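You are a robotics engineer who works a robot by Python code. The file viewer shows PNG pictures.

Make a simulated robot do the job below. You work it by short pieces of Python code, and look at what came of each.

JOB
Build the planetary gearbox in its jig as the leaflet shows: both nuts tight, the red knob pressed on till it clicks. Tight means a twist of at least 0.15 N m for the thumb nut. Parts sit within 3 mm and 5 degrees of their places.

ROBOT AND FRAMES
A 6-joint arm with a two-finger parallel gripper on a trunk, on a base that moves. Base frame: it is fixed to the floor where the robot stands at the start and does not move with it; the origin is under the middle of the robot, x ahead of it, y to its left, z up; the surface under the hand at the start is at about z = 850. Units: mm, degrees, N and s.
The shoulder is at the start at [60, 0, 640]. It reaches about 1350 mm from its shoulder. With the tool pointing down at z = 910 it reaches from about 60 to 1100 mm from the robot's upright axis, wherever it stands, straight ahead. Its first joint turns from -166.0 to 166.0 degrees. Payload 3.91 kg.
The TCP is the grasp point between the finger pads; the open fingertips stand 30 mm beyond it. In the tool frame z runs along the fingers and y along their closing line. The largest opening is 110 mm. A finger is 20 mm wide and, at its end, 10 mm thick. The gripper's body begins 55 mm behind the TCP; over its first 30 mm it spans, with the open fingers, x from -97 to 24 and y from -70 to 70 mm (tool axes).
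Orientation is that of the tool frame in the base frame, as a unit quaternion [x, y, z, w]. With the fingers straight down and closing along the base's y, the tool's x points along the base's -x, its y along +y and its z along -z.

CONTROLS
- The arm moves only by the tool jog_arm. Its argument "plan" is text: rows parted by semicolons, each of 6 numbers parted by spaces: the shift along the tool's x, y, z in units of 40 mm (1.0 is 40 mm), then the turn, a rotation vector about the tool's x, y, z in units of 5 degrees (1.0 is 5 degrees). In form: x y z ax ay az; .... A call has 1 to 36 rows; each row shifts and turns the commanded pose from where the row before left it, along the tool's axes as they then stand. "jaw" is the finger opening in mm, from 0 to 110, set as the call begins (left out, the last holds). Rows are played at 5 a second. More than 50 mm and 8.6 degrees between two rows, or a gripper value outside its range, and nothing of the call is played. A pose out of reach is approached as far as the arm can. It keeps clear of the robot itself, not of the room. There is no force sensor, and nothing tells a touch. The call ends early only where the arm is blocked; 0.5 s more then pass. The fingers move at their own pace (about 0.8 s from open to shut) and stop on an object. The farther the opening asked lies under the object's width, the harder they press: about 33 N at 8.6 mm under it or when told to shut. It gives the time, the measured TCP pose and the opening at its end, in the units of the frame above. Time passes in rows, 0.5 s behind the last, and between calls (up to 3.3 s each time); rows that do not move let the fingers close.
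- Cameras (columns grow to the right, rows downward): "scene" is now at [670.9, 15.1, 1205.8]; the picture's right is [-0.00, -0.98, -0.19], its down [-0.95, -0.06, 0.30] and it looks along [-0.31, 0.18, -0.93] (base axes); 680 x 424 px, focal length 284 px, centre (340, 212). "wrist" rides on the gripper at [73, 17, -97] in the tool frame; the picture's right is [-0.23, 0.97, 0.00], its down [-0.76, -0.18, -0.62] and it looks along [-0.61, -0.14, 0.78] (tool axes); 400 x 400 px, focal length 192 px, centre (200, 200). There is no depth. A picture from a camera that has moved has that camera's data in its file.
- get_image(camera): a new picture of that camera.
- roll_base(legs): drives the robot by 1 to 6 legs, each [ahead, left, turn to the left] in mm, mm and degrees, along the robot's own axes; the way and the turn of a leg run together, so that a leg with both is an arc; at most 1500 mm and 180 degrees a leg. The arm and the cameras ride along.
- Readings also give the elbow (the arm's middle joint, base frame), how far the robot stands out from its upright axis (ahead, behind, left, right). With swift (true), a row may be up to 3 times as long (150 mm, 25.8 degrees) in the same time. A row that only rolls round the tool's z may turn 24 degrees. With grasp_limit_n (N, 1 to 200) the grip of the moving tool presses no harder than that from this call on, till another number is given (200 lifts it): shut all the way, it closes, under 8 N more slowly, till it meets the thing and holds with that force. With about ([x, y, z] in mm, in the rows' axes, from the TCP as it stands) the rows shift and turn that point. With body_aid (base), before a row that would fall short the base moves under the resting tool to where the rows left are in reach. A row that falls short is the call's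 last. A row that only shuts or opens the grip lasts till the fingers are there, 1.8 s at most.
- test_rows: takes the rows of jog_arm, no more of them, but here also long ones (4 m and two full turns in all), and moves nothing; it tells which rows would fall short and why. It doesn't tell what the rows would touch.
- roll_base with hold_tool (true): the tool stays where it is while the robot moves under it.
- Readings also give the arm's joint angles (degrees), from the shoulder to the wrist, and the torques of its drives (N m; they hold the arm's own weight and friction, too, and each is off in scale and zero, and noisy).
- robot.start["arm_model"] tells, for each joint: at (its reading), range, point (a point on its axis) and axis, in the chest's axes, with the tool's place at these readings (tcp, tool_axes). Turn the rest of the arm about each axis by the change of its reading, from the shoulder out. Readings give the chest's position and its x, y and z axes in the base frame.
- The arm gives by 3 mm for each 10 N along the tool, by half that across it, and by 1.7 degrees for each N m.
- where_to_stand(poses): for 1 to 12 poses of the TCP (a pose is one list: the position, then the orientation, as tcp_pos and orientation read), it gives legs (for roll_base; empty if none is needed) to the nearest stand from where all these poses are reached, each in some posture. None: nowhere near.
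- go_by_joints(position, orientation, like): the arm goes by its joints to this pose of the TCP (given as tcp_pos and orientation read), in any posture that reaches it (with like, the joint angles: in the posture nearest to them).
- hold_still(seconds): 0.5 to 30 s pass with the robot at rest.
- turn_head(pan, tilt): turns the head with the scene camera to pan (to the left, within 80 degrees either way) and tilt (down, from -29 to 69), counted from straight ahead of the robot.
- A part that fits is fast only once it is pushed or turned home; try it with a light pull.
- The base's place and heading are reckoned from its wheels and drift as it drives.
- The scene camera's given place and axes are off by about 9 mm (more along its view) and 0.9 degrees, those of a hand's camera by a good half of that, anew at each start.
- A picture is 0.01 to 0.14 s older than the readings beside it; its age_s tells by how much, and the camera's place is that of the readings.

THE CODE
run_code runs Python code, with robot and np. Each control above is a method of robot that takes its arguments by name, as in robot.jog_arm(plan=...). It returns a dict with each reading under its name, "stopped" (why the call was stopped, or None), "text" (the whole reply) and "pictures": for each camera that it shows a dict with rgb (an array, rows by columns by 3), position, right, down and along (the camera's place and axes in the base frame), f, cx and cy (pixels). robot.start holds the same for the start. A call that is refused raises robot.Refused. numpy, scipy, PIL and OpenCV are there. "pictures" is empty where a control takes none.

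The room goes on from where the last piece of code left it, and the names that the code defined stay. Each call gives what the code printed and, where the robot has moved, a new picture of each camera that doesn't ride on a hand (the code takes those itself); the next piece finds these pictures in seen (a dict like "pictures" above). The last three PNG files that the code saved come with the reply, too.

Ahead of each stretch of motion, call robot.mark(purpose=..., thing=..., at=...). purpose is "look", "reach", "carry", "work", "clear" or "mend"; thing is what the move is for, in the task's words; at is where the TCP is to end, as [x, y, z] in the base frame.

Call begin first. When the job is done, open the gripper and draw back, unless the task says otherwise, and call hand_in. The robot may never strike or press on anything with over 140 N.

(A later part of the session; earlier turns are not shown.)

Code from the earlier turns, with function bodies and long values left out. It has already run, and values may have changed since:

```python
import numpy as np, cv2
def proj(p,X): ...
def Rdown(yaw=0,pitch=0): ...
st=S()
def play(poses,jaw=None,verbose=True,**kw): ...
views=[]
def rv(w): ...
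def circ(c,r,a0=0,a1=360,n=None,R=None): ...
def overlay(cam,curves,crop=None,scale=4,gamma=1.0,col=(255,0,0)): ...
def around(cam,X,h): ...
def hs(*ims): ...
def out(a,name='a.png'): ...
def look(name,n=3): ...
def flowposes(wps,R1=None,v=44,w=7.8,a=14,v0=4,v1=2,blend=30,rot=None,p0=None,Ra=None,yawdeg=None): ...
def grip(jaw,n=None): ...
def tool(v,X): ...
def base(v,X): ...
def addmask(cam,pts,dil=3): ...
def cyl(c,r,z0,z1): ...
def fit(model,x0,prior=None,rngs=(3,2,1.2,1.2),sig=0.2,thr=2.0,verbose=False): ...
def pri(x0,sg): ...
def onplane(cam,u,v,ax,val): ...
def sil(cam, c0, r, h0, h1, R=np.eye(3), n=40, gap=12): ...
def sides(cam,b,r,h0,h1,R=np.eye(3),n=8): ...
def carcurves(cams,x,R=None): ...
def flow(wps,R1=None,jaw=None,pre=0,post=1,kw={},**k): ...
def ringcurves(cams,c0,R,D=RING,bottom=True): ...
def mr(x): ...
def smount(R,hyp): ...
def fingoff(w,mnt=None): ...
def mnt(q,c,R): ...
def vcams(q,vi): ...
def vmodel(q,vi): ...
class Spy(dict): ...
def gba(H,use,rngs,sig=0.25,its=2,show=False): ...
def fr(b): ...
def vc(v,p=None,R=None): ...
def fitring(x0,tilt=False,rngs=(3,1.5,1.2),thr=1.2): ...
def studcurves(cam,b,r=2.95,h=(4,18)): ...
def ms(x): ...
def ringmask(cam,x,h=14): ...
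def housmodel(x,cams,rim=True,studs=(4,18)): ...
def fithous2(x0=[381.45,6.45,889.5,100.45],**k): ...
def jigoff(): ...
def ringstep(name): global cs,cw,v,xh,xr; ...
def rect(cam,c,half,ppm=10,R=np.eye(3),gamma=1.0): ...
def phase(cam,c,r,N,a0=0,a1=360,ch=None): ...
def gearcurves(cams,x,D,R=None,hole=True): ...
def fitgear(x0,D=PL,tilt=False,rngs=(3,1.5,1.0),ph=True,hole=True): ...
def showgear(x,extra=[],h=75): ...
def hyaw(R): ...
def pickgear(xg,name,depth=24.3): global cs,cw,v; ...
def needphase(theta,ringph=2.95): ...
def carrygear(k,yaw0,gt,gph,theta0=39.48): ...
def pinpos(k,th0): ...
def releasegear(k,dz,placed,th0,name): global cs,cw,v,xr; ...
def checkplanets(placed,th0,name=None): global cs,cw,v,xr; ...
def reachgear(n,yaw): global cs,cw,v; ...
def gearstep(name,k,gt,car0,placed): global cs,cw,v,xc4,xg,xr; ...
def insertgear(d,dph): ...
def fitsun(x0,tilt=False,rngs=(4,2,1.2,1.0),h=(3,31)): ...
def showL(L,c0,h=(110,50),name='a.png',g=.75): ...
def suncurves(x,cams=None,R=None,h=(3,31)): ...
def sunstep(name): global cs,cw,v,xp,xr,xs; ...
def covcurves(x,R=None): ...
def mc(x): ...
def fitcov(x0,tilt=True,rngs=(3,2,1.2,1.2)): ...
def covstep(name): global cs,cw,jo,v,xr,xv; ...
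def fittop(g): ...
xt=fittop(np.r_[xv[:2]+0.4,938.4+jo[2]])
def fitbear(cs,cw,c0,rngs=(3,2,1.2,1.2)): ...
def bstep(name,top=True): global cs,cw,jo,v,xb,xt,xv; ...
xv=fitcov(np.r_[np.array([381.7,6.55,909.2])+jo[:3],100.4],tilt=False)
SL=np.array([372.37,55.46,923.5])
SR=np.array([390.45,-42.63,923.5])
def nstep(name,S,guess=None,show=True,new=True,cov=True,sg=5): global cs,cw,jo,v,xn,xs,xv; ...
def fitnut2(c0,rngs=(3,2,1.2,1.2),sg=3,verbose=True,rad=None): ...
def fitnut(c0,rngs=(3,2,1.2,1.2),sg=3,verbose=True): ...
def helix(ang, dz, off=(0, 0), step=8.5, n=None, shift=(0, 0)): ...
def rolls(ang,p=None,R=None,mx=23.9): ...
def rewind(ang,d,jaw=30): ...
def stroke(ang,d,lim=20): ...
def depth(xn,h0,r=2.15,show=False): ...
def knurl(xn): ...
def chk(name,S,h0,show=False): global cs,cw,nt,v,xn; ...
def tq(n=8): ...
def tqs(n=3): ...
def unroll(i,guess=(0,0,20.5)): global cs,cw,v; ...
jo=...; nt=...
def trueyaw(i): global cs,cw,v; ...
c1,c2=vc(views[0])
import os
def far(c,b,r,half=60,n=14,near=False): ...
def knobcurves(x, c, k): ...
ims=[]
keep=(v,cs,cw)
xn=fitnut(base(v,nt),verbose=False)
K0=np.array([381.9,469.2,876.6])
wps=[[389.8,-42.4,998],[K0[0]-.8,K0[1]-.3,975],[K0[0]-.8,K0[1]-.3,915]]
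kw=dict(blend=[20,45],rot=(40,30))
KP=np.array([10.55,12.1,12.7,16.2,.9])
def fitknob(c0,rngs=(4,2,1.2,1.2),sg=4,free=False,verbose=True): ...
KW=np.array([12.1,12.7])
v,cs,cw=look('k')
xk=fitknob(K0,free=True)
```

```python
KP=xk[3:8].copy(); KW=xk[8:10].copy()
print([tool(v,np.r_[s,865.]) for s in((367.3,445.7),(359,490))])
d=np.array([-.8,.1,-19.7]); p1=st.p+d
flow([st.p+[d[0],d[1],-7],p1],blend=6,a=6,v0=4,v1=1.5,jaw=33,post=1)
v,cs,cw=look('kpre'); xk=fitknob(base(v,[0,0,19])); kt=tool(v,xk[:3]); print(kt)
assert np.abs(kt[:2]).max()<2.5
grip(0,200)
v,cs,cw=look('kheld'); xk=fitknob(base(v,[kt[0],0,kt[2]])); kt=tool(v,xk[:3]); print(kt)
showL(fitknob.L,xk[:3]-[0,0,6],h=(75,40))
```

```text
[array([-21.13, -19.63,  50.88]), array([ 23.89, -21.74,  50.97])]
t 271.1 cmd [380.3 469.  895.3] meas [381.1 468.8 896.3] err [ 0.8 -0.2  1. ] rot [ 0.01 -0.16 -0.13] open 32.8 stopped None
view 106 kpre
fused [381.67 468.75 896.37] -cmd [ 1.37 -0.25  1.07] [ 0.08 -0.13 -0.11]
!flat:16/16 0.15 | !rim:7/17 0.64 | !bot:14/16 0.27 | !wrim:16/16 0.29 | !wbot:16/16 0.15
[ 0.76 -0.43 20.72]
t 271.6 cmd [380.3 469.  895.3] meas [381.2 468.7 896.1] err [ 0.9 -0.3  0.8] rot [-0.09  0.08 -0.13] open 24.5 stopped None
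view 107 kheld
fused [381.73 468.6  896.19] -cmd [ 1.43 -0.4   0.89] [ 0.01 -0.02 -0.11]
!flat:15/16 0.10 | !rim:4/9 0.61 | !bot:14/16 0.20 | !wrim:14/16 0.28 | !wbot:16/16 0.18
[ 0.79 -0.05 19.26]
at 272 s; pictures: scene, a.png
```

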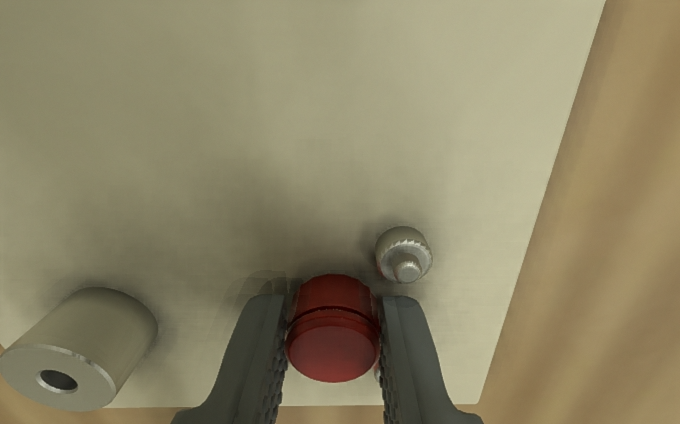

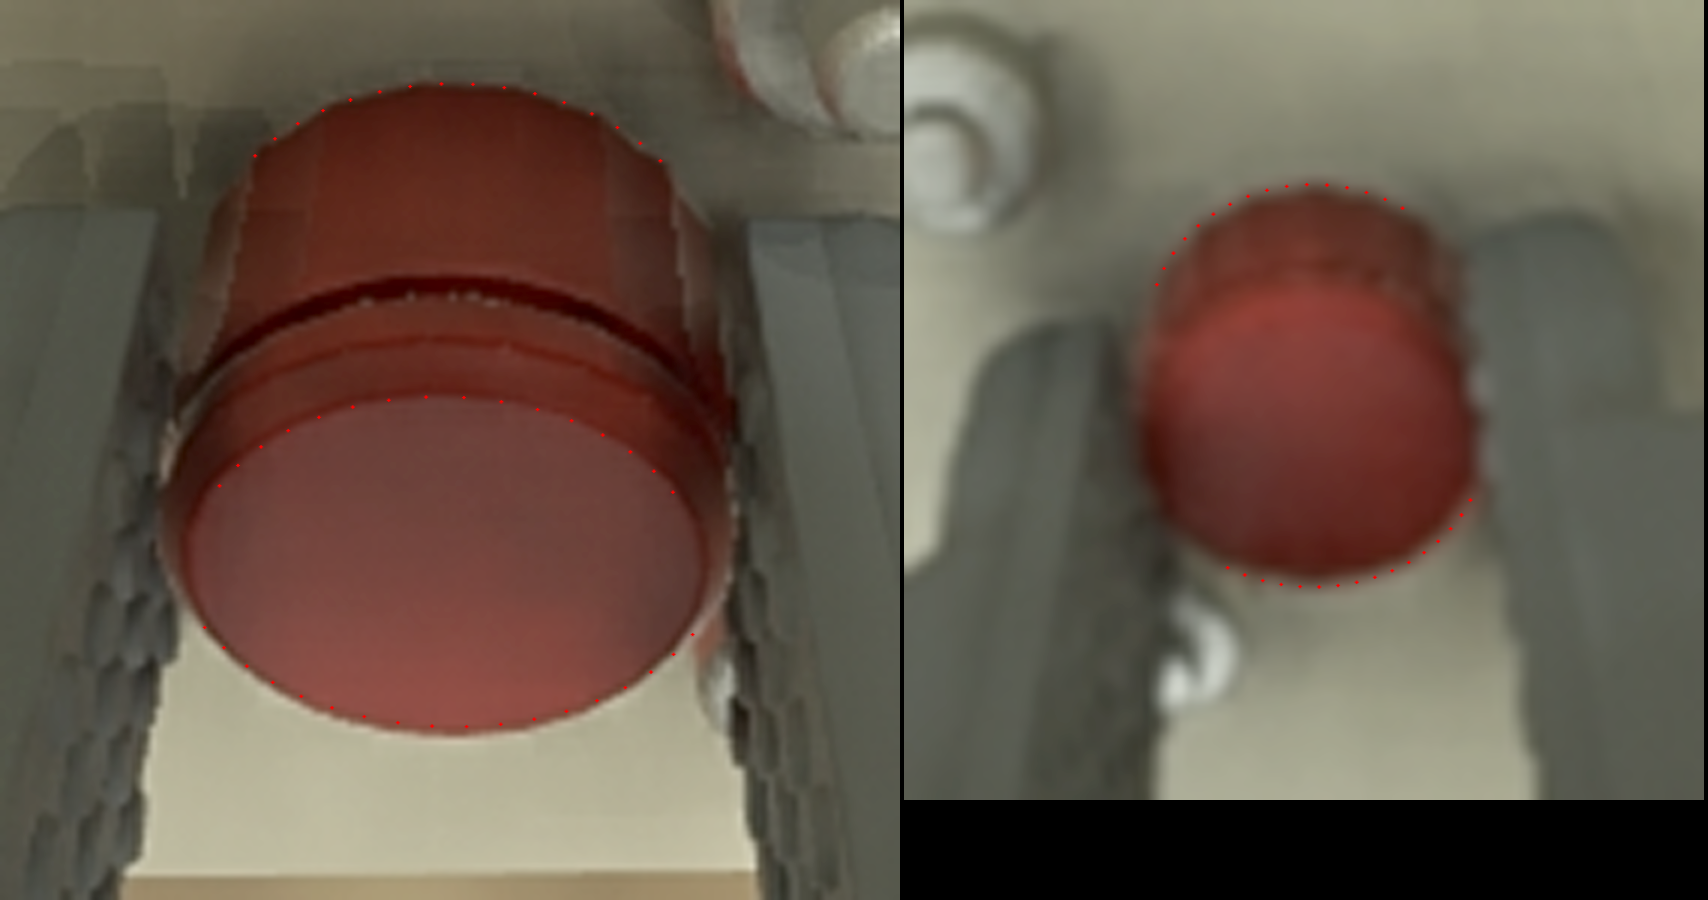

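```python
def kcurves(x,P,cs,cw,yw):
    R=rv([x[3],x[4],0]); u=R[:,2]; c=x[:3]
    return [(cs,circ(c,P[0],yw-70,yw+70,18,R),0,'!flat'),(cs,circ(c,P[1],yw+150,yw+210,10,R),0,'!far'),(cs,circ(c-u*P[2],P[3],yw-50,yw+50,16,R),0,'!bot'),
            (cs,circ(c-u*P[4],P[5],yw-55,yw+55,16,R),0,'!groove'),
            (cw,circ(c-u*P[8],P[6],yw-40,yw+50,16,R),0,'!wrim'),(cw,circ(c-u*P[2],P[7],yw+135,yw+235,16,R),0,'!wbot')]
def fitk(c0,P=None,free=False,tilt=3,sg=3,rngs=(3,1.5,1,1),verbose=True):
    yw=hyaw(v['R']); P=KP2 if P is None else P; x0=np.r_[c0[:3],0,0,P]
    x=fit(lambda x:kcurves(x,x[5:],cs,cw,yw),x0,pri(x0,[sg]*3+[tilt]*2+([.3]*9 if free else [.01]*9)),rngs=rngs,verbose=verbose,thr=1.0); fitk.L=kcurves(x,x[5:],cs,cw,yw); return x
keep=(v,cs,cw); KP2=np.array([10.64,10.8,16.25,12.8,4.7,12.5,11.9,12.4,.9]); ims=[]
for i,g in((106,[.76,-.43,20.5]),(107,[.79,0,19.3])):
    v=views[i]; cs,cw=vc(v); x=fitk(base(v,g),free=True,tilt=.01); print(i,tool(v,x[:3]),x[3:])
    ims.append(hs(overlay(cs,[l[1] for l in fitk.L if l[0] is cs],around(cs,x[:3]-[0,0,6],65),scale=6,gamma=.7),overlay(cw,[l[1] for l in fitk.L if l[0] is cw],around(cw,x[:3]-[0,0,6],30),scale=13,gamma=.7)))
    if i==106: KP2=x[5:].copy()
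    x=fitk(x[:3]); print('   tilt',tool(v,x[:3]),x[3:5],fit.sd[:5])
out(np.vstack(ims),'a.png'); v,cs,cw=keep
```

```text
!flat:18/18 0.09 | !far:10/10 0.09 | !bot:15/16 0.24 | !groove:16/16 0.09 | !wrim:16/16 0.10 | !wbot:16/16 0.12
106 [ 0.71 -0.44 20.63] [ 0.   -0.   10.73 10.86 16.4  12.74  4.53 12.58 11.63 12.34  0.9 ]
!flat:18/18 0.08 | !far:10/10 0.04 | !bot:15/16 0.18 | !groove:16/16 0.09 | !wrim:15/16 0.11 | !wbot:16/16 0.11
   tilt [ 0.71 -0.43 20.63] [ 0.05 -0.22] [0.02 0.02 0.02 0.07 0.14]
!flat:18/18 0.11 | !far:10/10 0.07 | !bot:14/16 0.19 | !groove:14/15 0.11 | !wrim:16/16 0.08 | !wbot:16/16 0.08
107 [ 0.65 -0.02 19.03] [ 0.   -0.   10.78 10.86 16.5  12.66  4.49 12.64 11.43 12.38  0.96]
!flat:18/18 0.13 | !far:10/10 0.09 | !bot:14/16 0.20 | !groove:15/15 0.13 | !wrim:16/16 0.14 | !wbot:16/16 0.08
   tilt [ 0.73 -0.01 19.11] [ 0.17 -0.09] [0.02 0.02 0.02 0.07 0.14]
at 272 s; pictures: a.png
```

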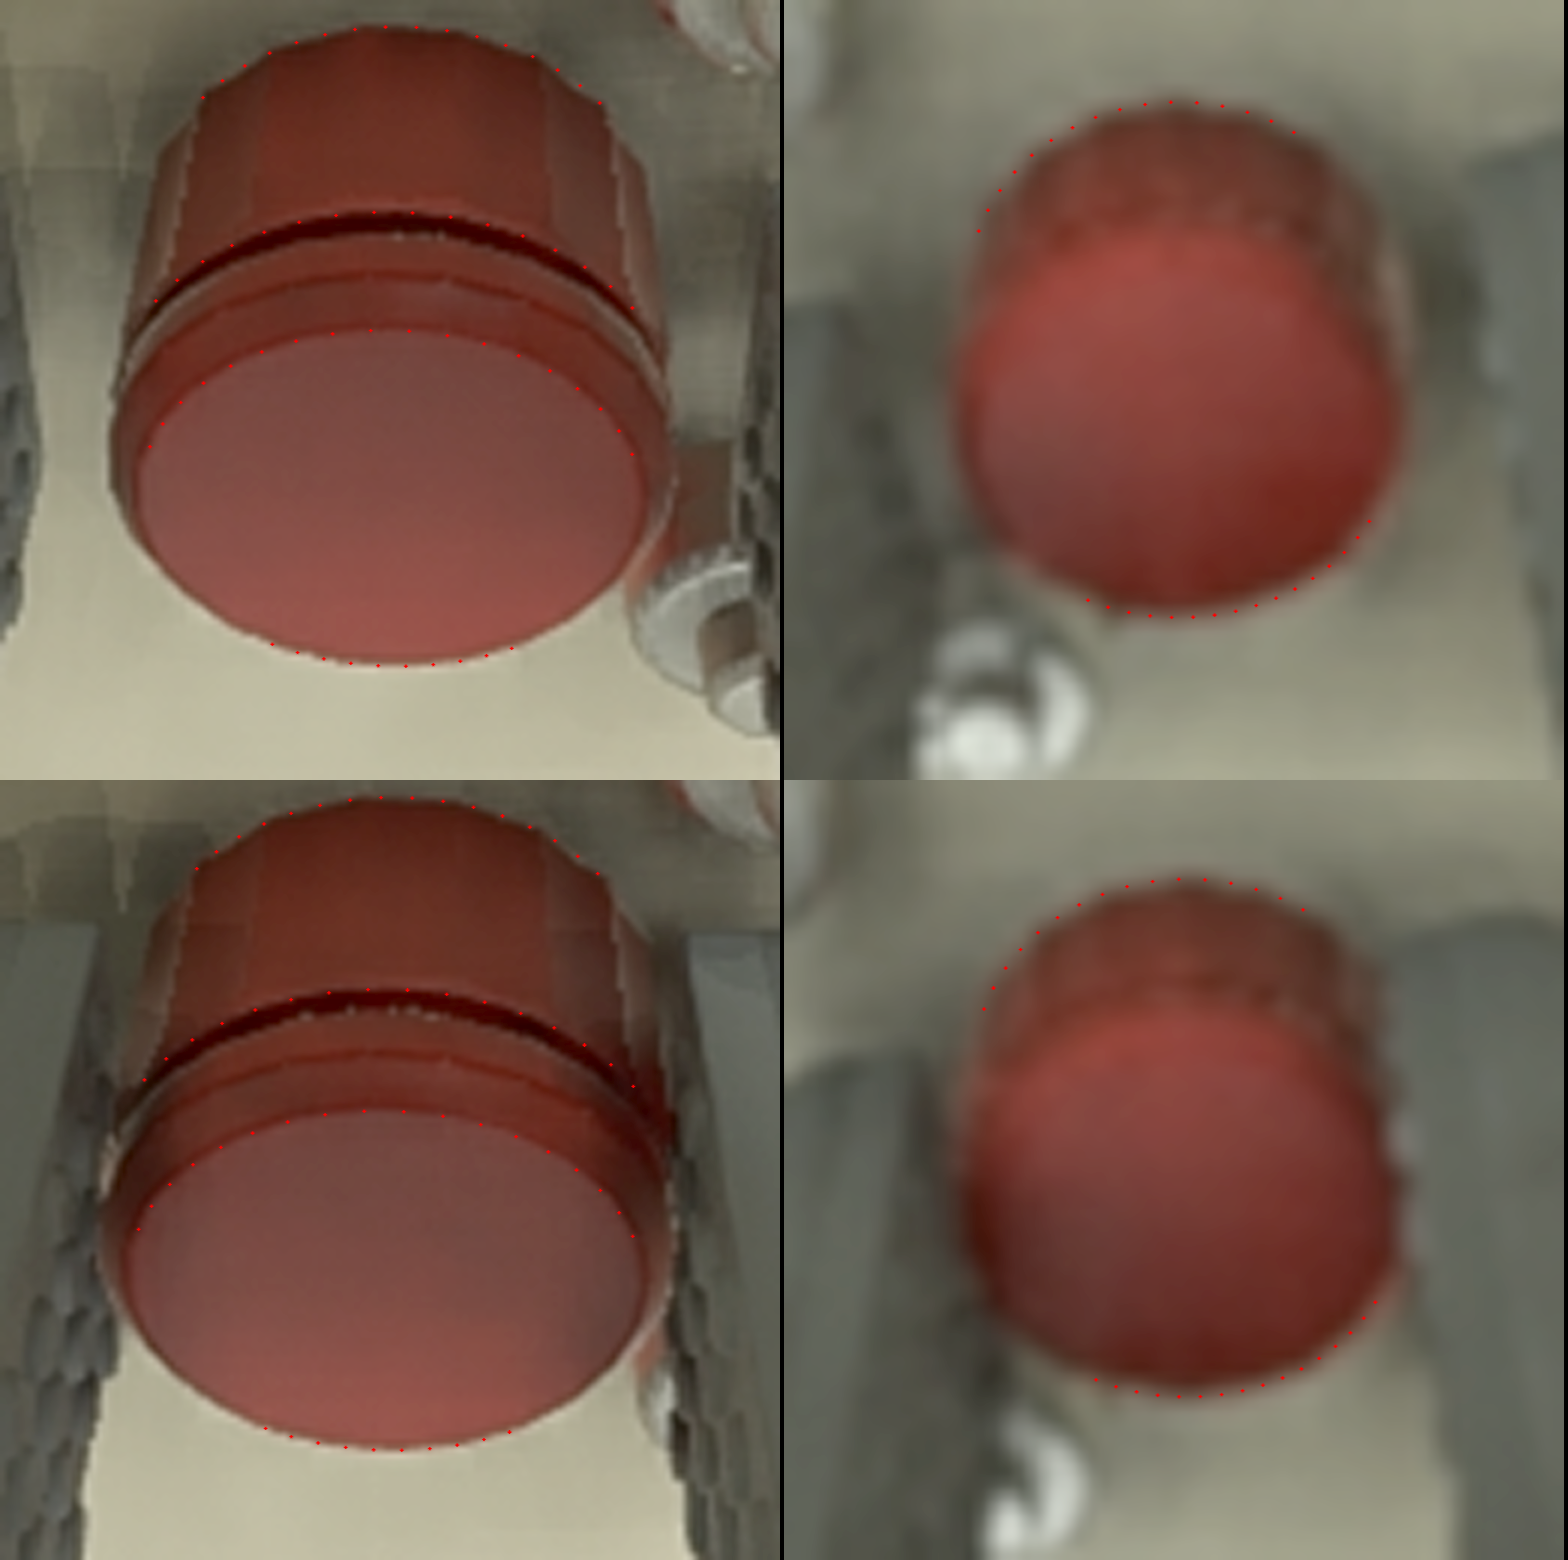

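```python
kt=np.array([.7,0,19.1]); SH2=np.array([381.45,6.55,938.46])
tgt=SH2+[0,0,3.5]-st.R@(kt+[0,0,16.3])-[.6,-.1,.7]
robot.mark(purpose='carry',thing='red knob',at=[float(tgt[0]),float(tgt[1]),965])
flow([st.p+[0,0,80],[tgt[0],tgt[1],1000],tgt],blend=[50,16],a=11,post=3)
def kstep(name,new=True,cov=True):
    global v,cs,cw,xk,xv,jo,xt,ktn
    if new: v,cs,cw=look(name)
    print('tq',st.last['joint torques'])
    xk=fitk(base(v,ktn)); ktn=tool(v,xk[:3]); print('knob in tool',ktn,'tilt',xk[3:5])
    for c in(cs,cw): addmask(c,cyl(xk,13.2,xk[2],xk[2]-16.6))
    jo=jigoff(); x0=SH2+jo[:3]
    mk=lambda x:[(c,cu,0,'sh') for c in(cs,cw) for cu in sides(c,x,3.9,-15,-2,n=12)]
    xt=fit(mk,x0,pri(x0,[.5,.5,.01]),rngs=(2,1.2,1),verbose=True,thr=1.2); L=fitk.L+mk(xt)
    print('shaft(map)-knob',SH2+jo[:3]-xk[:3],'shaft(seen)-knob',(xt-xk[:3])[:2],'KNOB TOP in map %.2f'%(xk[2]-jo[2]))
    for c in(cs,cw):
        for b,r_,z in((SL,11.5,924.5),(SR,11.5,924.5),(SH2,4.3,939)): addmask(c,cyl(b+jo[:3],r_,912,z))
    try:
        b0=np.r_[SH2[:2],921.9]+jo[:3]; mb=lambda x:[(c,circ(x[:3],r,n=32),0,'b') for c,rs in((cs,(9.56,5.87)),(cw,(8.9,6.48))) for r in rs]
        xb=fit(mb,b0,pri(b0,[1,1,.3]),rngs=(2,1.2,1),verbose=True); print('bearing-knob',xb-xk[:3]); L+=mb(xb)
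    except Exception as e: print(e)
    showL(L,xk[:3]-[0,0,16],h=(85,42))
ktn=kt.copy(); kstep('kover')
```

```text
t 276.2 cmd [380.95   5.96 976.66] meas [381.    5.9 975.2] err [ 0.05 -0.06 -1.46] rot [-0.09  0.08 -0.13] open 24.5 stopped None
view 108 kover
fused [381.64   6.26 975.95] -cmd [ 0.69  0.3  -0.71] [ 0.04  0.01 -0.15]
tq [-2.56, 2.54, -0.27, -21.46, 0.23, -0.13, -0.12]
!flat:13/18 0.30 | !far:10/10 0.10 | !bot:9/16 0.35 | !groove:15/16 0.09 | !wrim:8/10 0.10 | !wbot:10/12 0.24
knob in tool [ 0.68 -0.   19.05] tilt [ 0.13 -0.05]
ssc0:0/0 -1.00 | ssc1:11/12 0.14 | ssc2:9/12 0.21 | ssc3:5/6 0.16 | wsc0:12/12 0.10 | wsc1:9/10 0.29 | wsc2:0/0 -1.00 | wsc3:12/12 0.06
jig off [ 0.52  0.52 -0.64 -0.01]
sh:0/1 0.96 | sh:1/1 0.07 | sh:0/0 -1.00 | sh:0/0 -1.00
shaft(map)-knob [  0.43   0.12 -19.08] shaft(seen)-knob [ 0.67 -0.  ] KNOB TOP in map 957.54
b:15/15 0.07 | b:9/9 0.09 | b:12/13 0.26 | b:0/0 -1.00
bearing-knob [  0.94   0.77 -35.64]
at 276 s; pictures: scene, a.png
```

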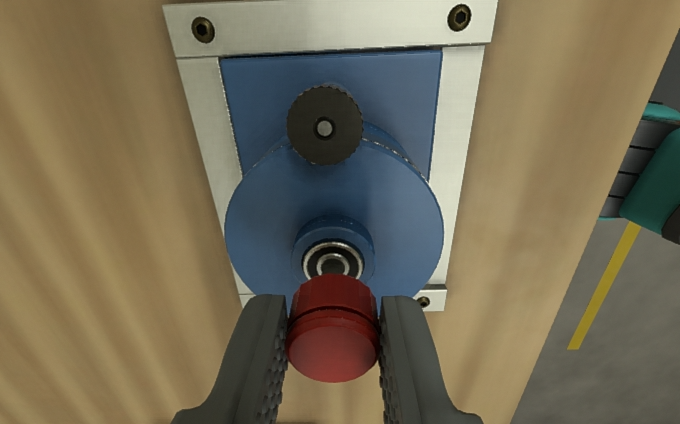

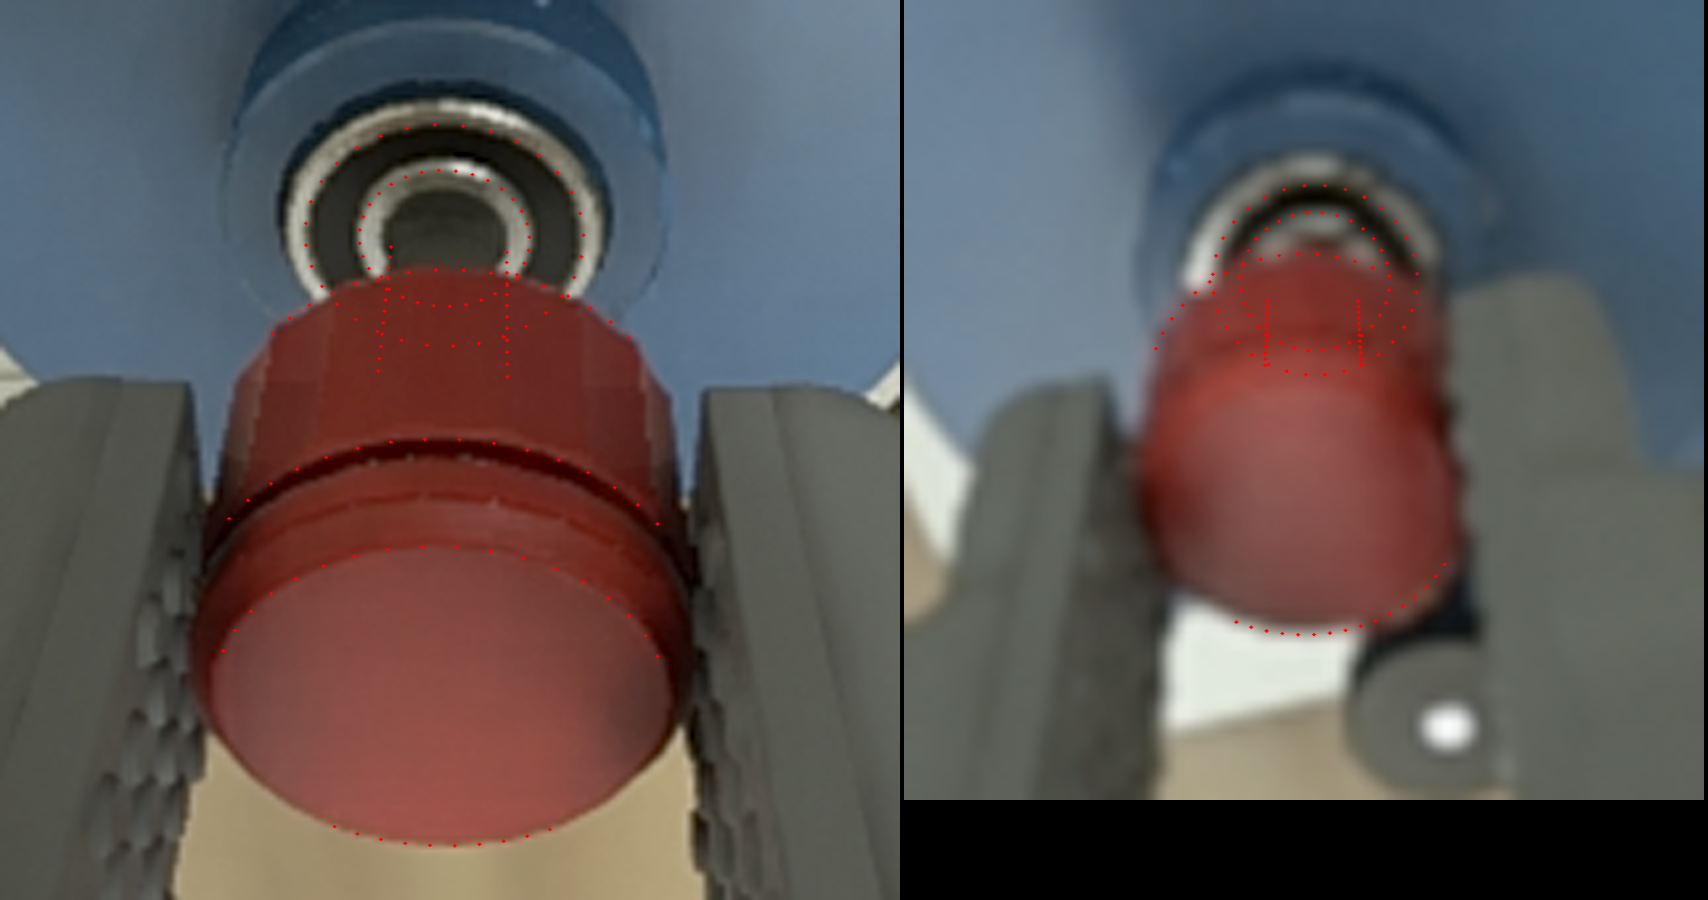

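```python
p0=st.p.copy(); sx=np.array([.75,.5,0])
play([(p0+sx+[0,0,-z],st.R) for z in (.3,1.3,2.6,4,5.3,5.3)])
kstep('ka')
```

```text
t 277.6 cmd [381.7    6.46 971.36] meas [381.    6.8 972.2] err [-0.7   0.34  0.84] rot [-0.08 -0.09 -0.13] open 24.5 stopped None
view 109 ka
fused [381.62   6.42 971.98] -cmd [-0.07 -0.03  0.62] [ 0.04 -0.06 -0.11]
tq [-1.87, 3.54, 0.56, -22.22, 0.03, -0.11, -0.11]
!flat:17/18 0.26 | !far:9/9 0.07 | !bot:11/15 0.33 | !groove:15/16 0.12 | !wrim:10/16 0.19 | !wbot:3/9 0.57
knob in tool [ 0.27 -0.05 18.7 ] tilt [-0.12  0.12]
ssc0:0/0 -1.00 | ssc1:11/12 0.14 | ssc2:8/9 0.15 | ssc3:5/5 0.19 | wsc0:12/12 0.07 | wsc1:8/8 0.28 | wsc2:0/0 -1.00 | wsc3:12/12 0.05
jig off [ 0.23 -0.26  0.18  0.01]
sh:0/0 -1.00 | sh:0/0 -1.00 | sh:0/0 -1.00 | sh:0/0 -1.00
shaft(map)-knob [  0.13  -0.41 -14.64] shaft(seen)-knob [ 0.13 -0.41] KNOB TOP in map 953.10
b:8/8 0.17 | b:7/7 0.09 | b:0/0 -1.00 | b:0/0 -1.00
bearing-knob [  0.53  -0.74 -31.23]
at 278 s; pictures: scene, a.png
```

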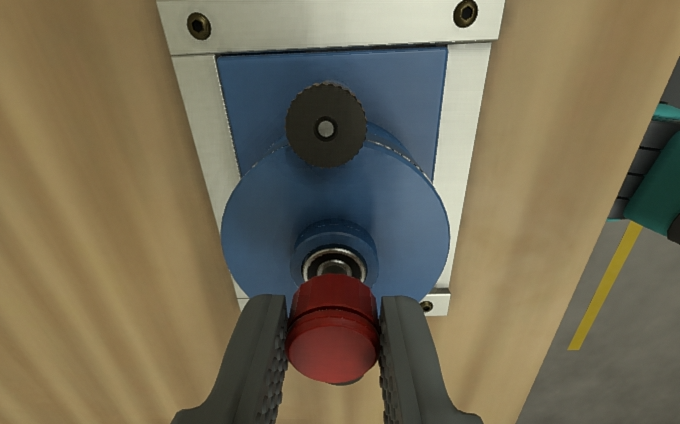

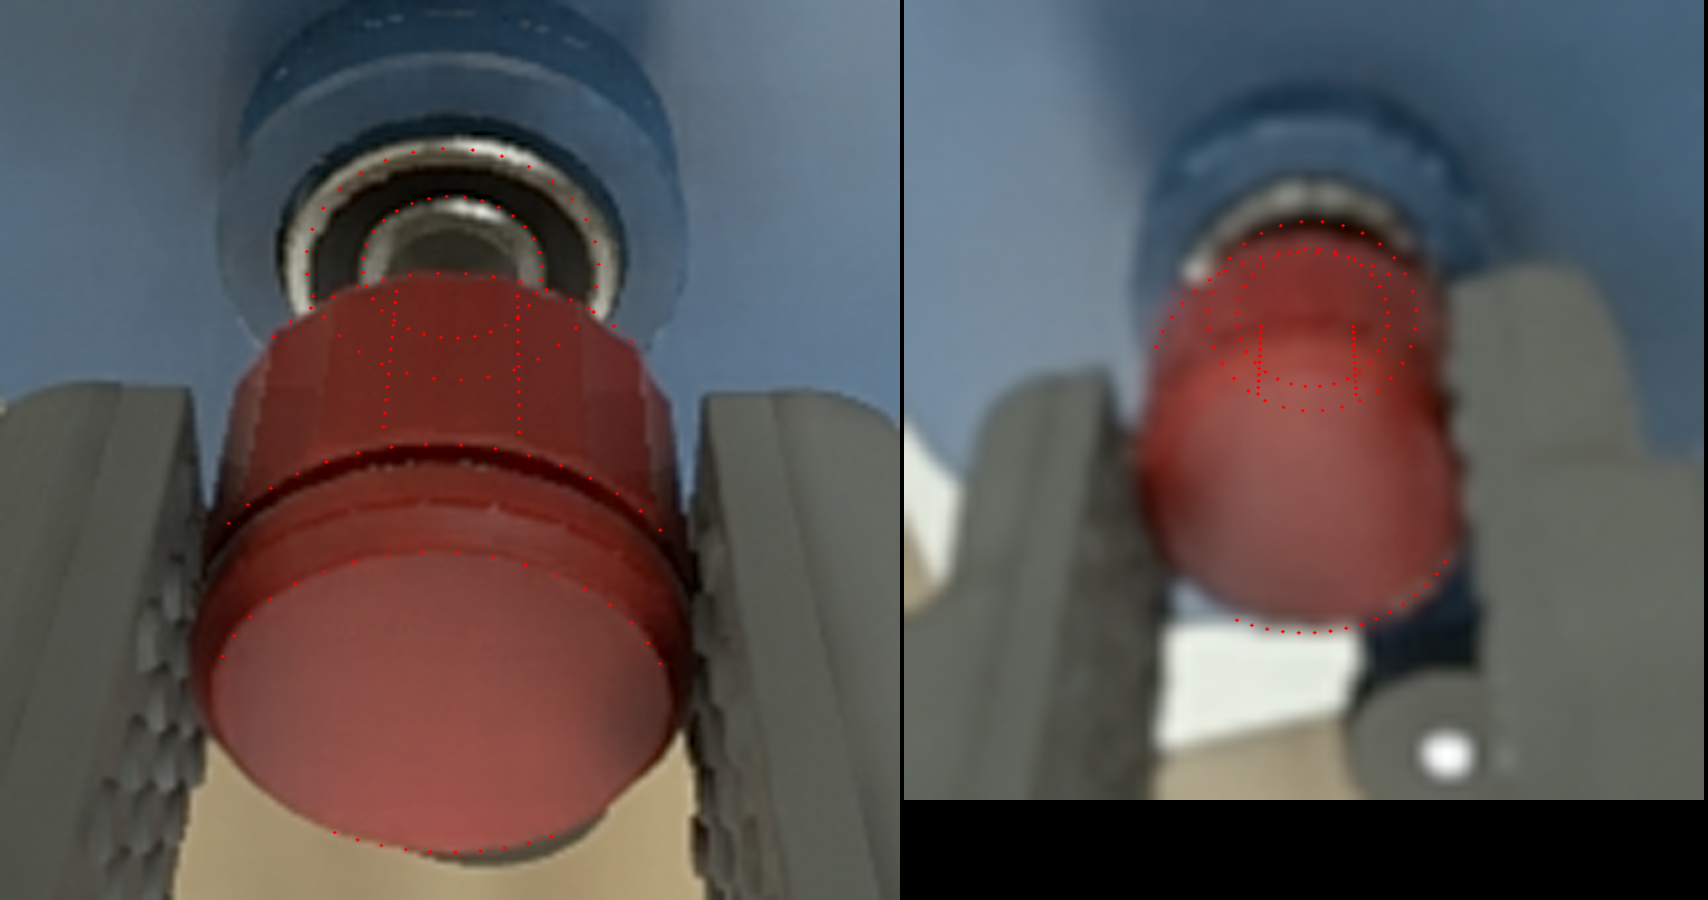

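```python
def kchk(name,new=True,show=True):
    global v,cs,cw,jo,ktn
    if new: v,cs,cw=look(name)
    yw=hyaw(v['R']); mk=lambda x:[l for l in kcurves(np.r_[base(v,x),0,0],KP2,cs,cw,yw) if l[0] is cs]
    x0=np.r_[kx,0,ktn[2]]; x=fit(mk,x0,pri(x0,[.03,1,3]),rngs=(4,2,1.2,1),thr=1,verbose=True); ktn=x; X=base(v,x)
    for c in(cs,cw): addmask(c,cyl(X,13.2,X[2],X[2]-16.6))
    jo=jigoff(); tcp=v['p'][2]-jo[2]
    print('== tq',st.last['joint torques'],'knob in tool',x,'TCP map %.2f lag %.2f KNOB TOP %.2f'%(tcp,tcp-st.p[2],X[2]-jo[2]),'shaft-knob',(SH2+jo[:3]-X)[:2])
    if show: showL(mk(x),X-[0,0,14],h=(85,42))
    return X[2]-jo[2],tcp-st.p[2]
kx=.68; ktn=np.array([.68,0,19.05]); kchk('',new=False,show=False)
robot.mark(purpose='work',thing='red knob',at=[381.6,6.4,958])
p0=st.p.copy()
play([(p0+[0,-.1,-z],st.R) for z in (1.5,3.3,5.2,7,7)])
kchk('kb')
```

```text
!flat:14/18 0.27 | !far:8/9 0.23 | !bot:9/16 0.43 | !groove:15/16 0.09
ssc0:0/0 -1.00 | ssc1:11/12 0.14 | ssc2:8/9 0.15 | ssc3:5/5 0.19 | wsc0:12/12 0.07 | wsc1:8/8 0.28 | wsc2:0/0 -1.00 | wsc3:12/12 0.05
jig off [ 0.23 -0.26  0.18  0.01]
== tq [-1.87, 3.54, 0.56, -22.22, 0.03, -0.11, -0.11] knob in tool [ 0.63 -0.02 19.01] TCP map 971.80 lag 0.44 KNOB TOP 952.80 shaft-knob [ 0.15 -0.77]
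t 278.8 cmd [381.7    6.36 964.36] meas [381.6   5.7 965.2] err [-0.1  -0.66  0.84] rot [-0.09  0.08 -0.13] open 24.5 stopped None
view 110 kb
fused [382.18   6.3  964.92] -cmd [ 0.49 -0.06  0.56] [ 0.01 -0.01 -0.12]
!flat:14/18 0.26 | !far:7/9 0.27 | !bot:5/15 0.51 | !groove:15/16 0.11
ssc0:0/0 -1.00 | ssc1:11/12 0.14 | ssc2:8/8 0.13 | ssc3:5/5 0.17 | wsc0:12/12 0.06 | wsc1:7/7 0.27 | wsc2:0/0 -1.00 | wsc3:12/12 0.04
jig off [ 0.13 -0.14 -0.28  0.  ]
== tq [-1.55, 3.29, -0.38, -21.46, 0.13, -0.15, -0.15] knob in tool [ 0.62 -0.   19.01] TCP map 965.20 lag 0.84 KNOB TOP 946.19 shaft-knob [-0.52 -0.51]
at 279 s; pictures: scene, a.png
```

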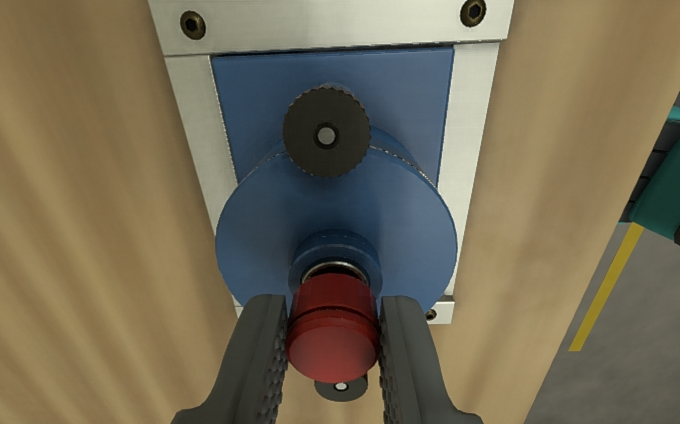

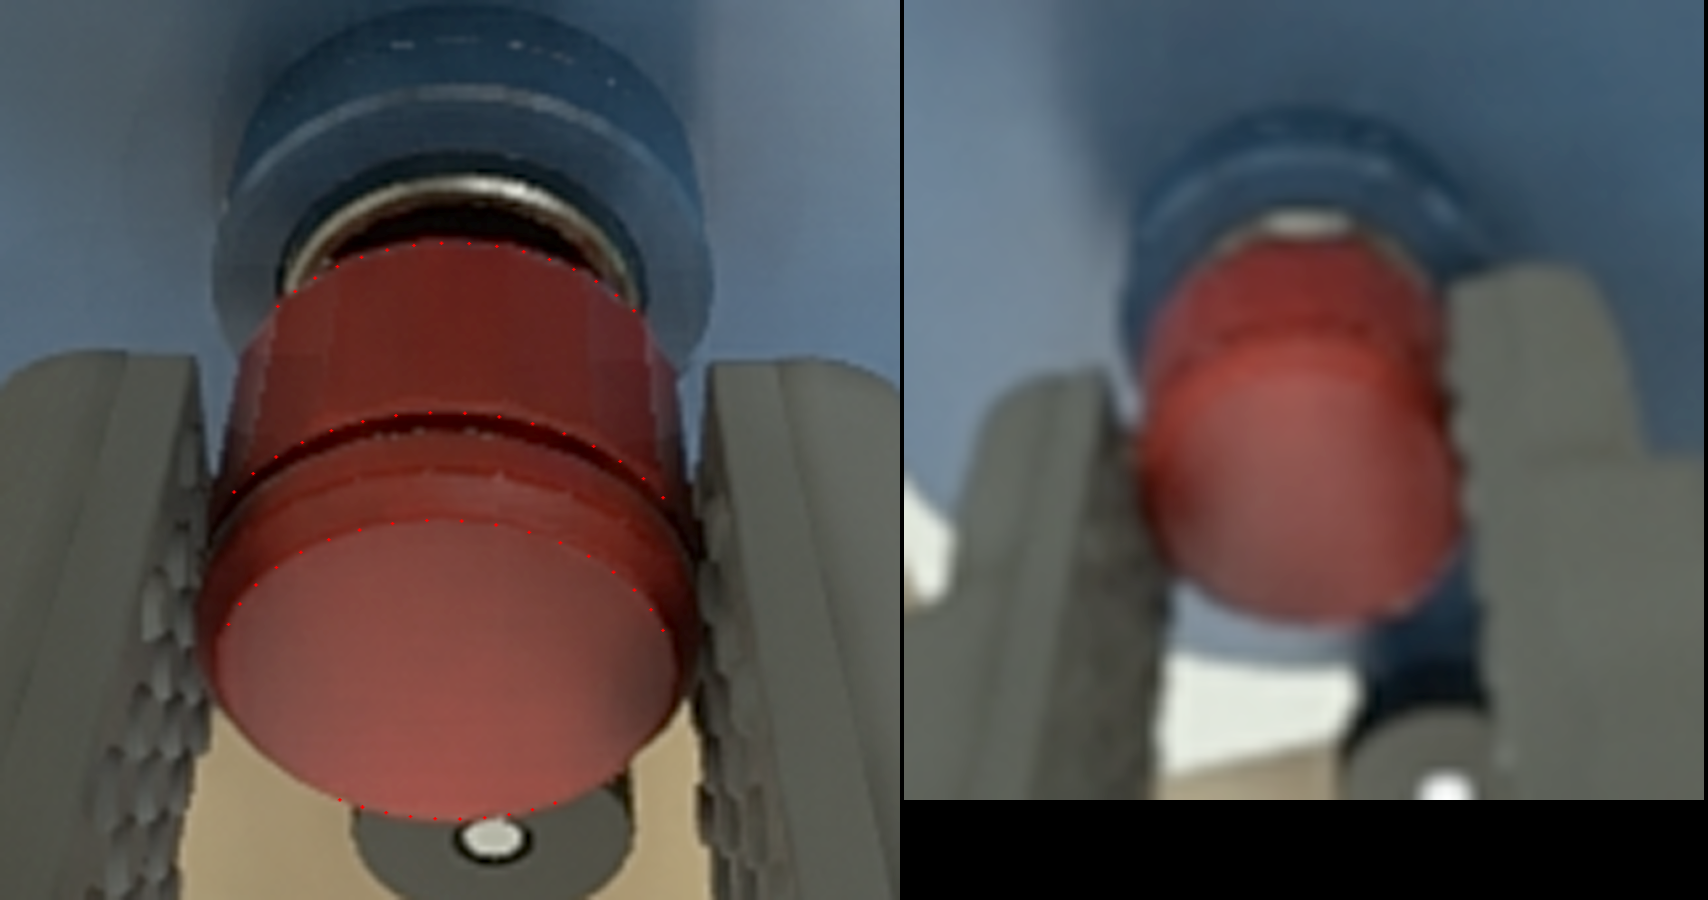

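```python
p0=st.p.copy()
play([(p0+[0,0,-z],st.R) for z in (1.5,3,4.5,4.5)])
kchk('kc')
```

```text
t 279.6 cmd [381.7    6.36 959.86] meas [381.8   6.7 963.3] err [0.1  0.34 3.44] rot [ 0.08  0.09 -0.13] open 24.5 stopped None
view 111 kc
fused [382.4    6.6  962.55] -cmd [0.71 0.24 2.69] [ 0.11  0.01 -0.09]
!flat:14/18 0.25 | !far:9/10 0.38 | !bot:10/13 0.39 | !groove:16/16 0.13
ssc0:0/0 -1.00 | ssc1:11/12 0.15 | ssc2:8/8 0.15 | ssc3:2/4 0.43 | wsc0:11/11 0.12 | wsc1:7/7 0.28 | wsc2:0/0 -1.00 | wsc3:12/12 0.06
jig off [ 0.23  0.32 -0.02  0.01]
== tq [-2.22, 4.28, -0.52, -19.57, -0.08, -0.32, -0.12] knob in tool [ 0.63  0.01 19.02] TCP map 962.57 lag 2.71 KNOB TOP 943.55 shaft-knob [-0.65 -0.39]
at 280 s; pictures: scene, a.png
```

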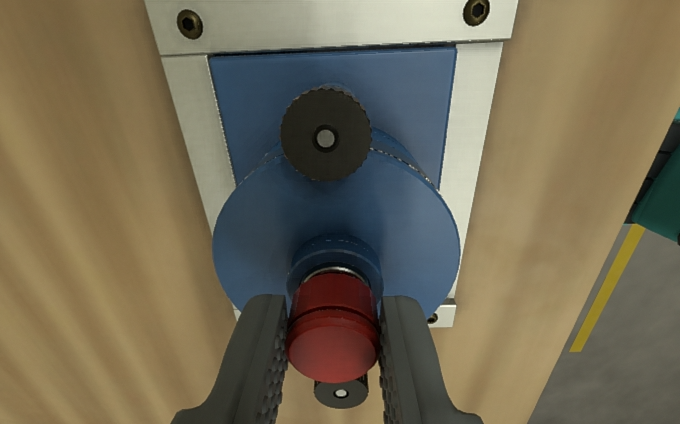

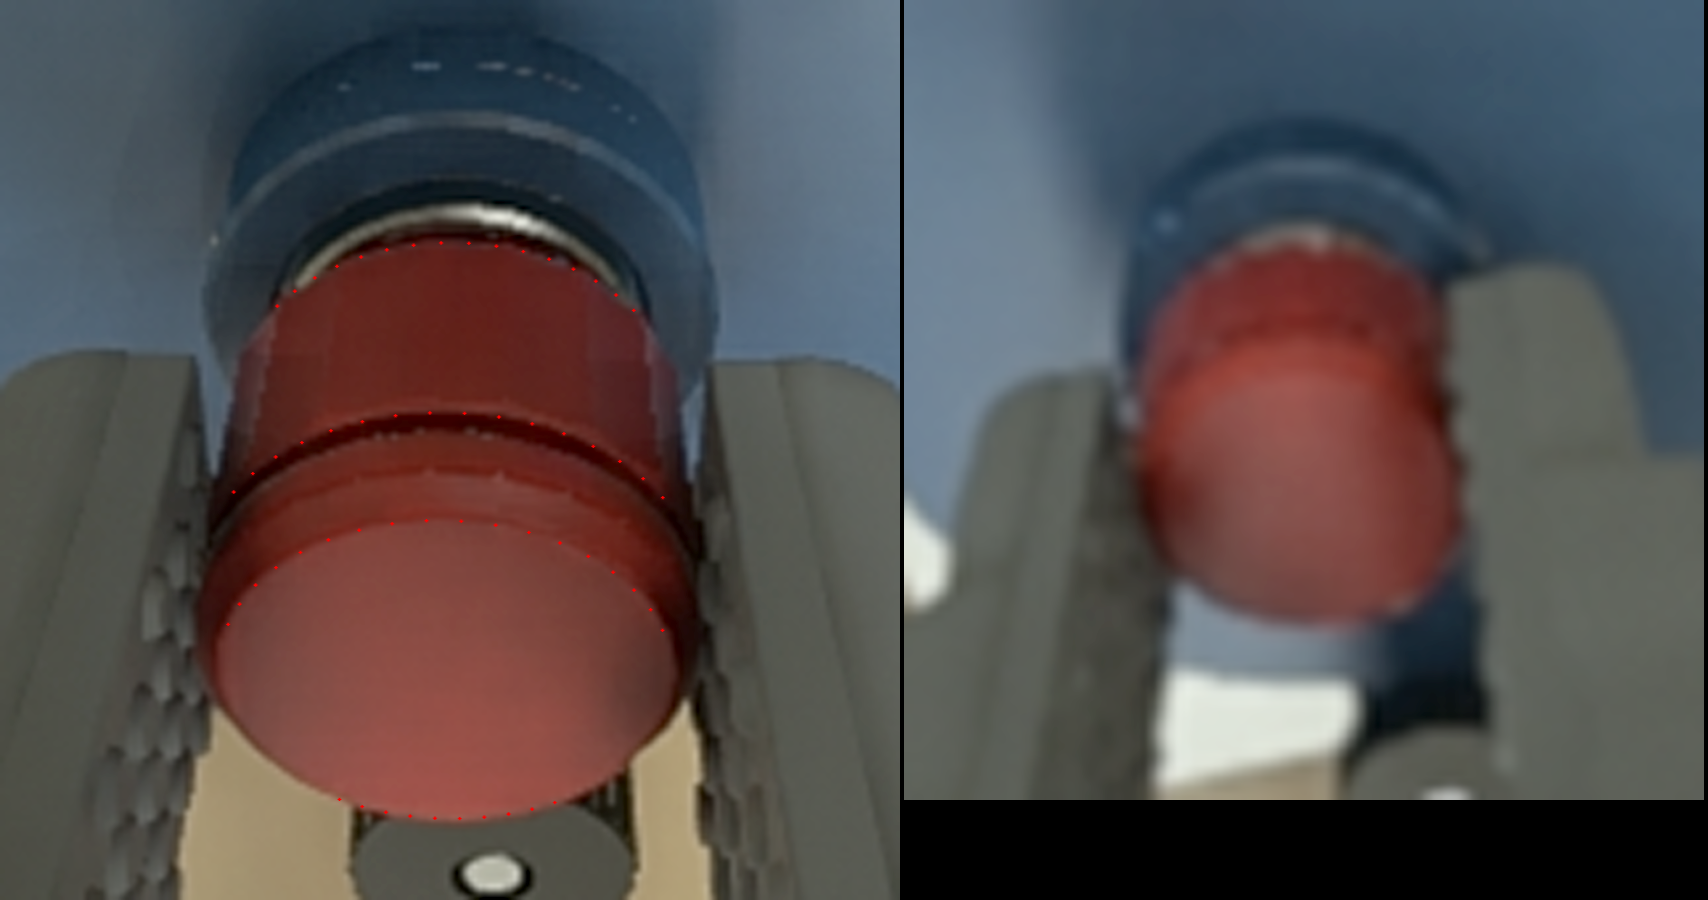

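```python
p0=st.p.copy()
play([(p0+[-.15,0,-z],st.R) for z in (1.4,2.8,4,4)])
kchk('kd')
```

```text
t 280.5 cmd [381.55   6.36 955.86] meas [381.4   6.7 963.2] err [-0.15  0.34  7.34] rot [ 0.02 -0.32 -0.13] open 24.5 stopped None
view 112 kd
fused [381.9    6.88 962.58] -cmd [0.35 0.52 6.72] [ 0.12 -0.3  -0.12]
!flat:14/18 0.21 | !far:9/10 0.28 | !bot:9/15 0.44 | !groove:16/16 0.15
ssc0:0/0 -1.00 | ssc1:12/12 0.07 | ssc2:8/8 0.07 | ssc3:4/4 0.22 | wsc0:11/11 0.07 | wsc1:7/7 0.27 | wsc2:0/0 -1.00 | wsc3:12/12 0.05
jig off [ 0.24  0.58  0.41 -0.  ]
== tq [-2.17, 6.2, -0.25, -12.44, 0.08, 0.04, -0.15] knob in tool [ 0.63  0.01 19.  ] TCP map 962.18 lag 6.32 KNOB TOP 943.18 shaft-knob [-0.24 -0.41]
at 281 s; pictures: scene, a.png
```

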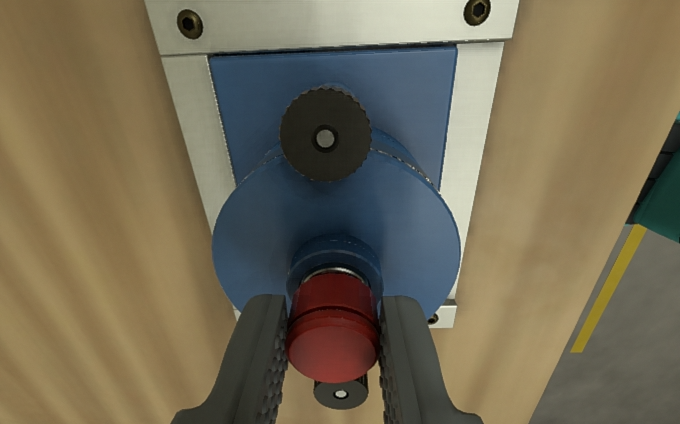

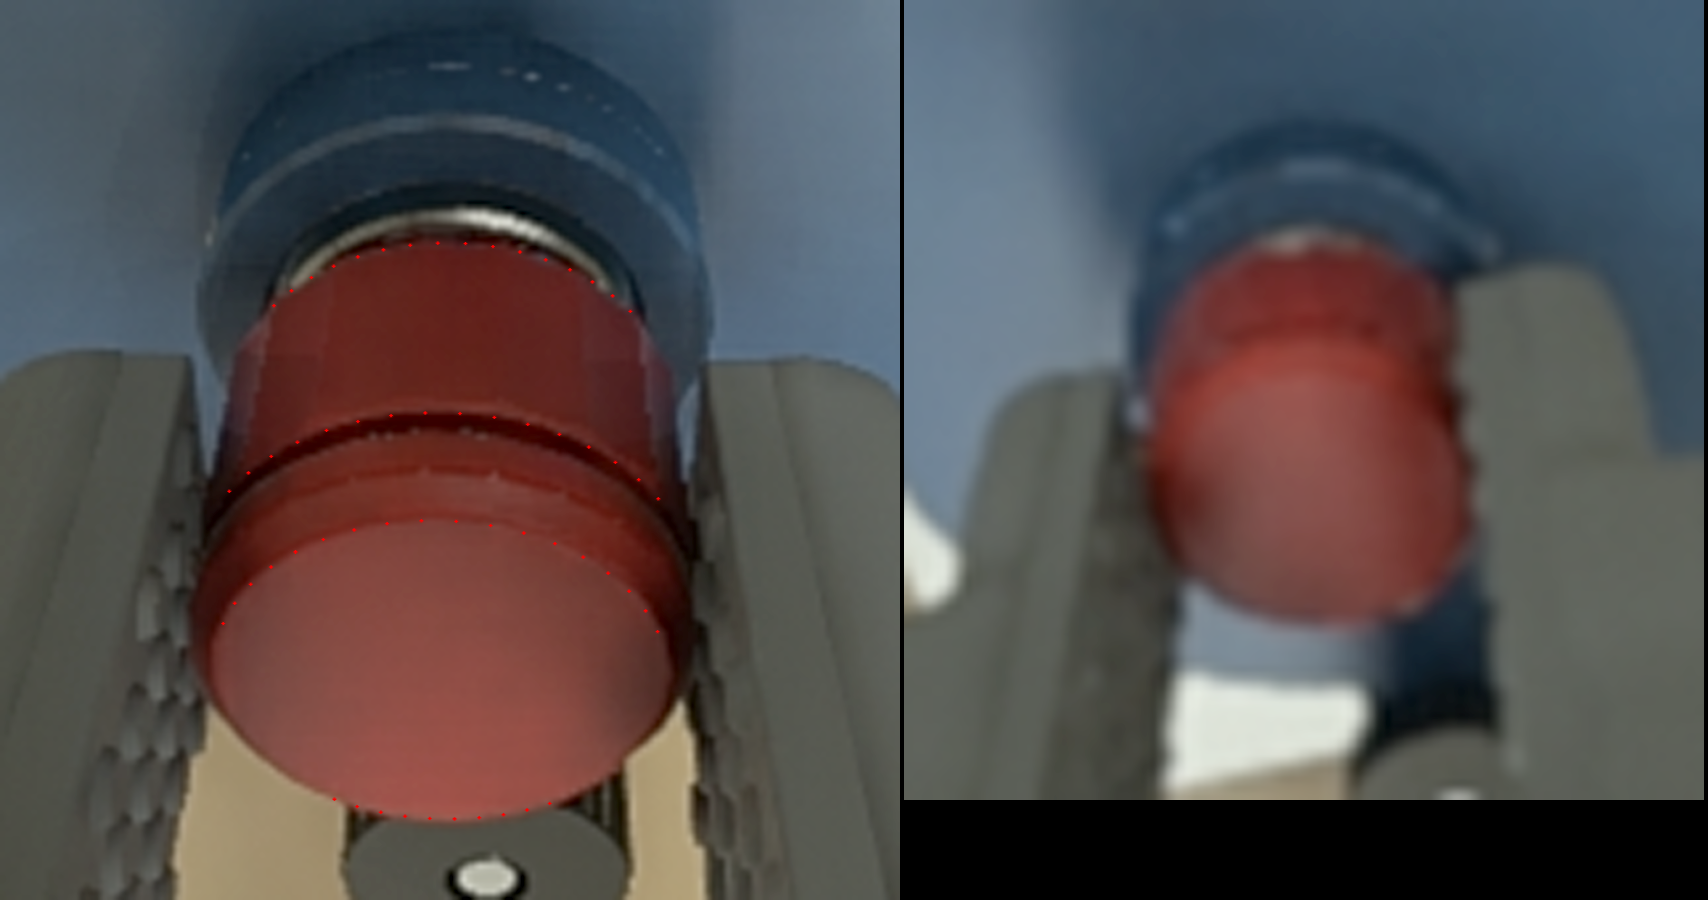

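```python
p0=st.p.copy()
play([(p0+[0,0,-z],st.R) for z in (1.4,2.8,4,4)])
kchk('ke')
```

```text
t 281.5 cmd [381.55   6.36 951.86] meas [382.3   6.1 961.5] err [ 0.75 -0.26  9.64] rot [ 0.11 -0.4  -0.13] open 24.2 stopped None
view 113 ke
fused [381.59   6.27 961.7 ] -cmd [ 0.05 -0.08  9.84] [ 0.16 -0.43 -0.06]
!flat:14/17 0.31 | !far:9/10 0.35 | !bot:11/14 0.38 | !groove:16/16 0.15
ssc0:0/0 -1.00 | ssc1:12/12 0.08 | ssc2:8/8 0.09 | ssc3:4/4 0.32 | wsc0:11/11 0.11 | wsc1:7/7 0.28 | wsc2:0/0 -1.00 | wsc3:12/12 0.03
jig off [ 0.17  0.06 -0.27  0.03]
== tq [-1.95, 9.14, -0.15, -6.52, 0.06, 0.03, -0.12] knob in tool [ 0.63 -0.03 18.78] TCP map 961.97 lag 10.11 KNOB TOP 943.20 shaft-knob [ 0.   -0.33]
at 282 s; pictures: scene, a.png
```

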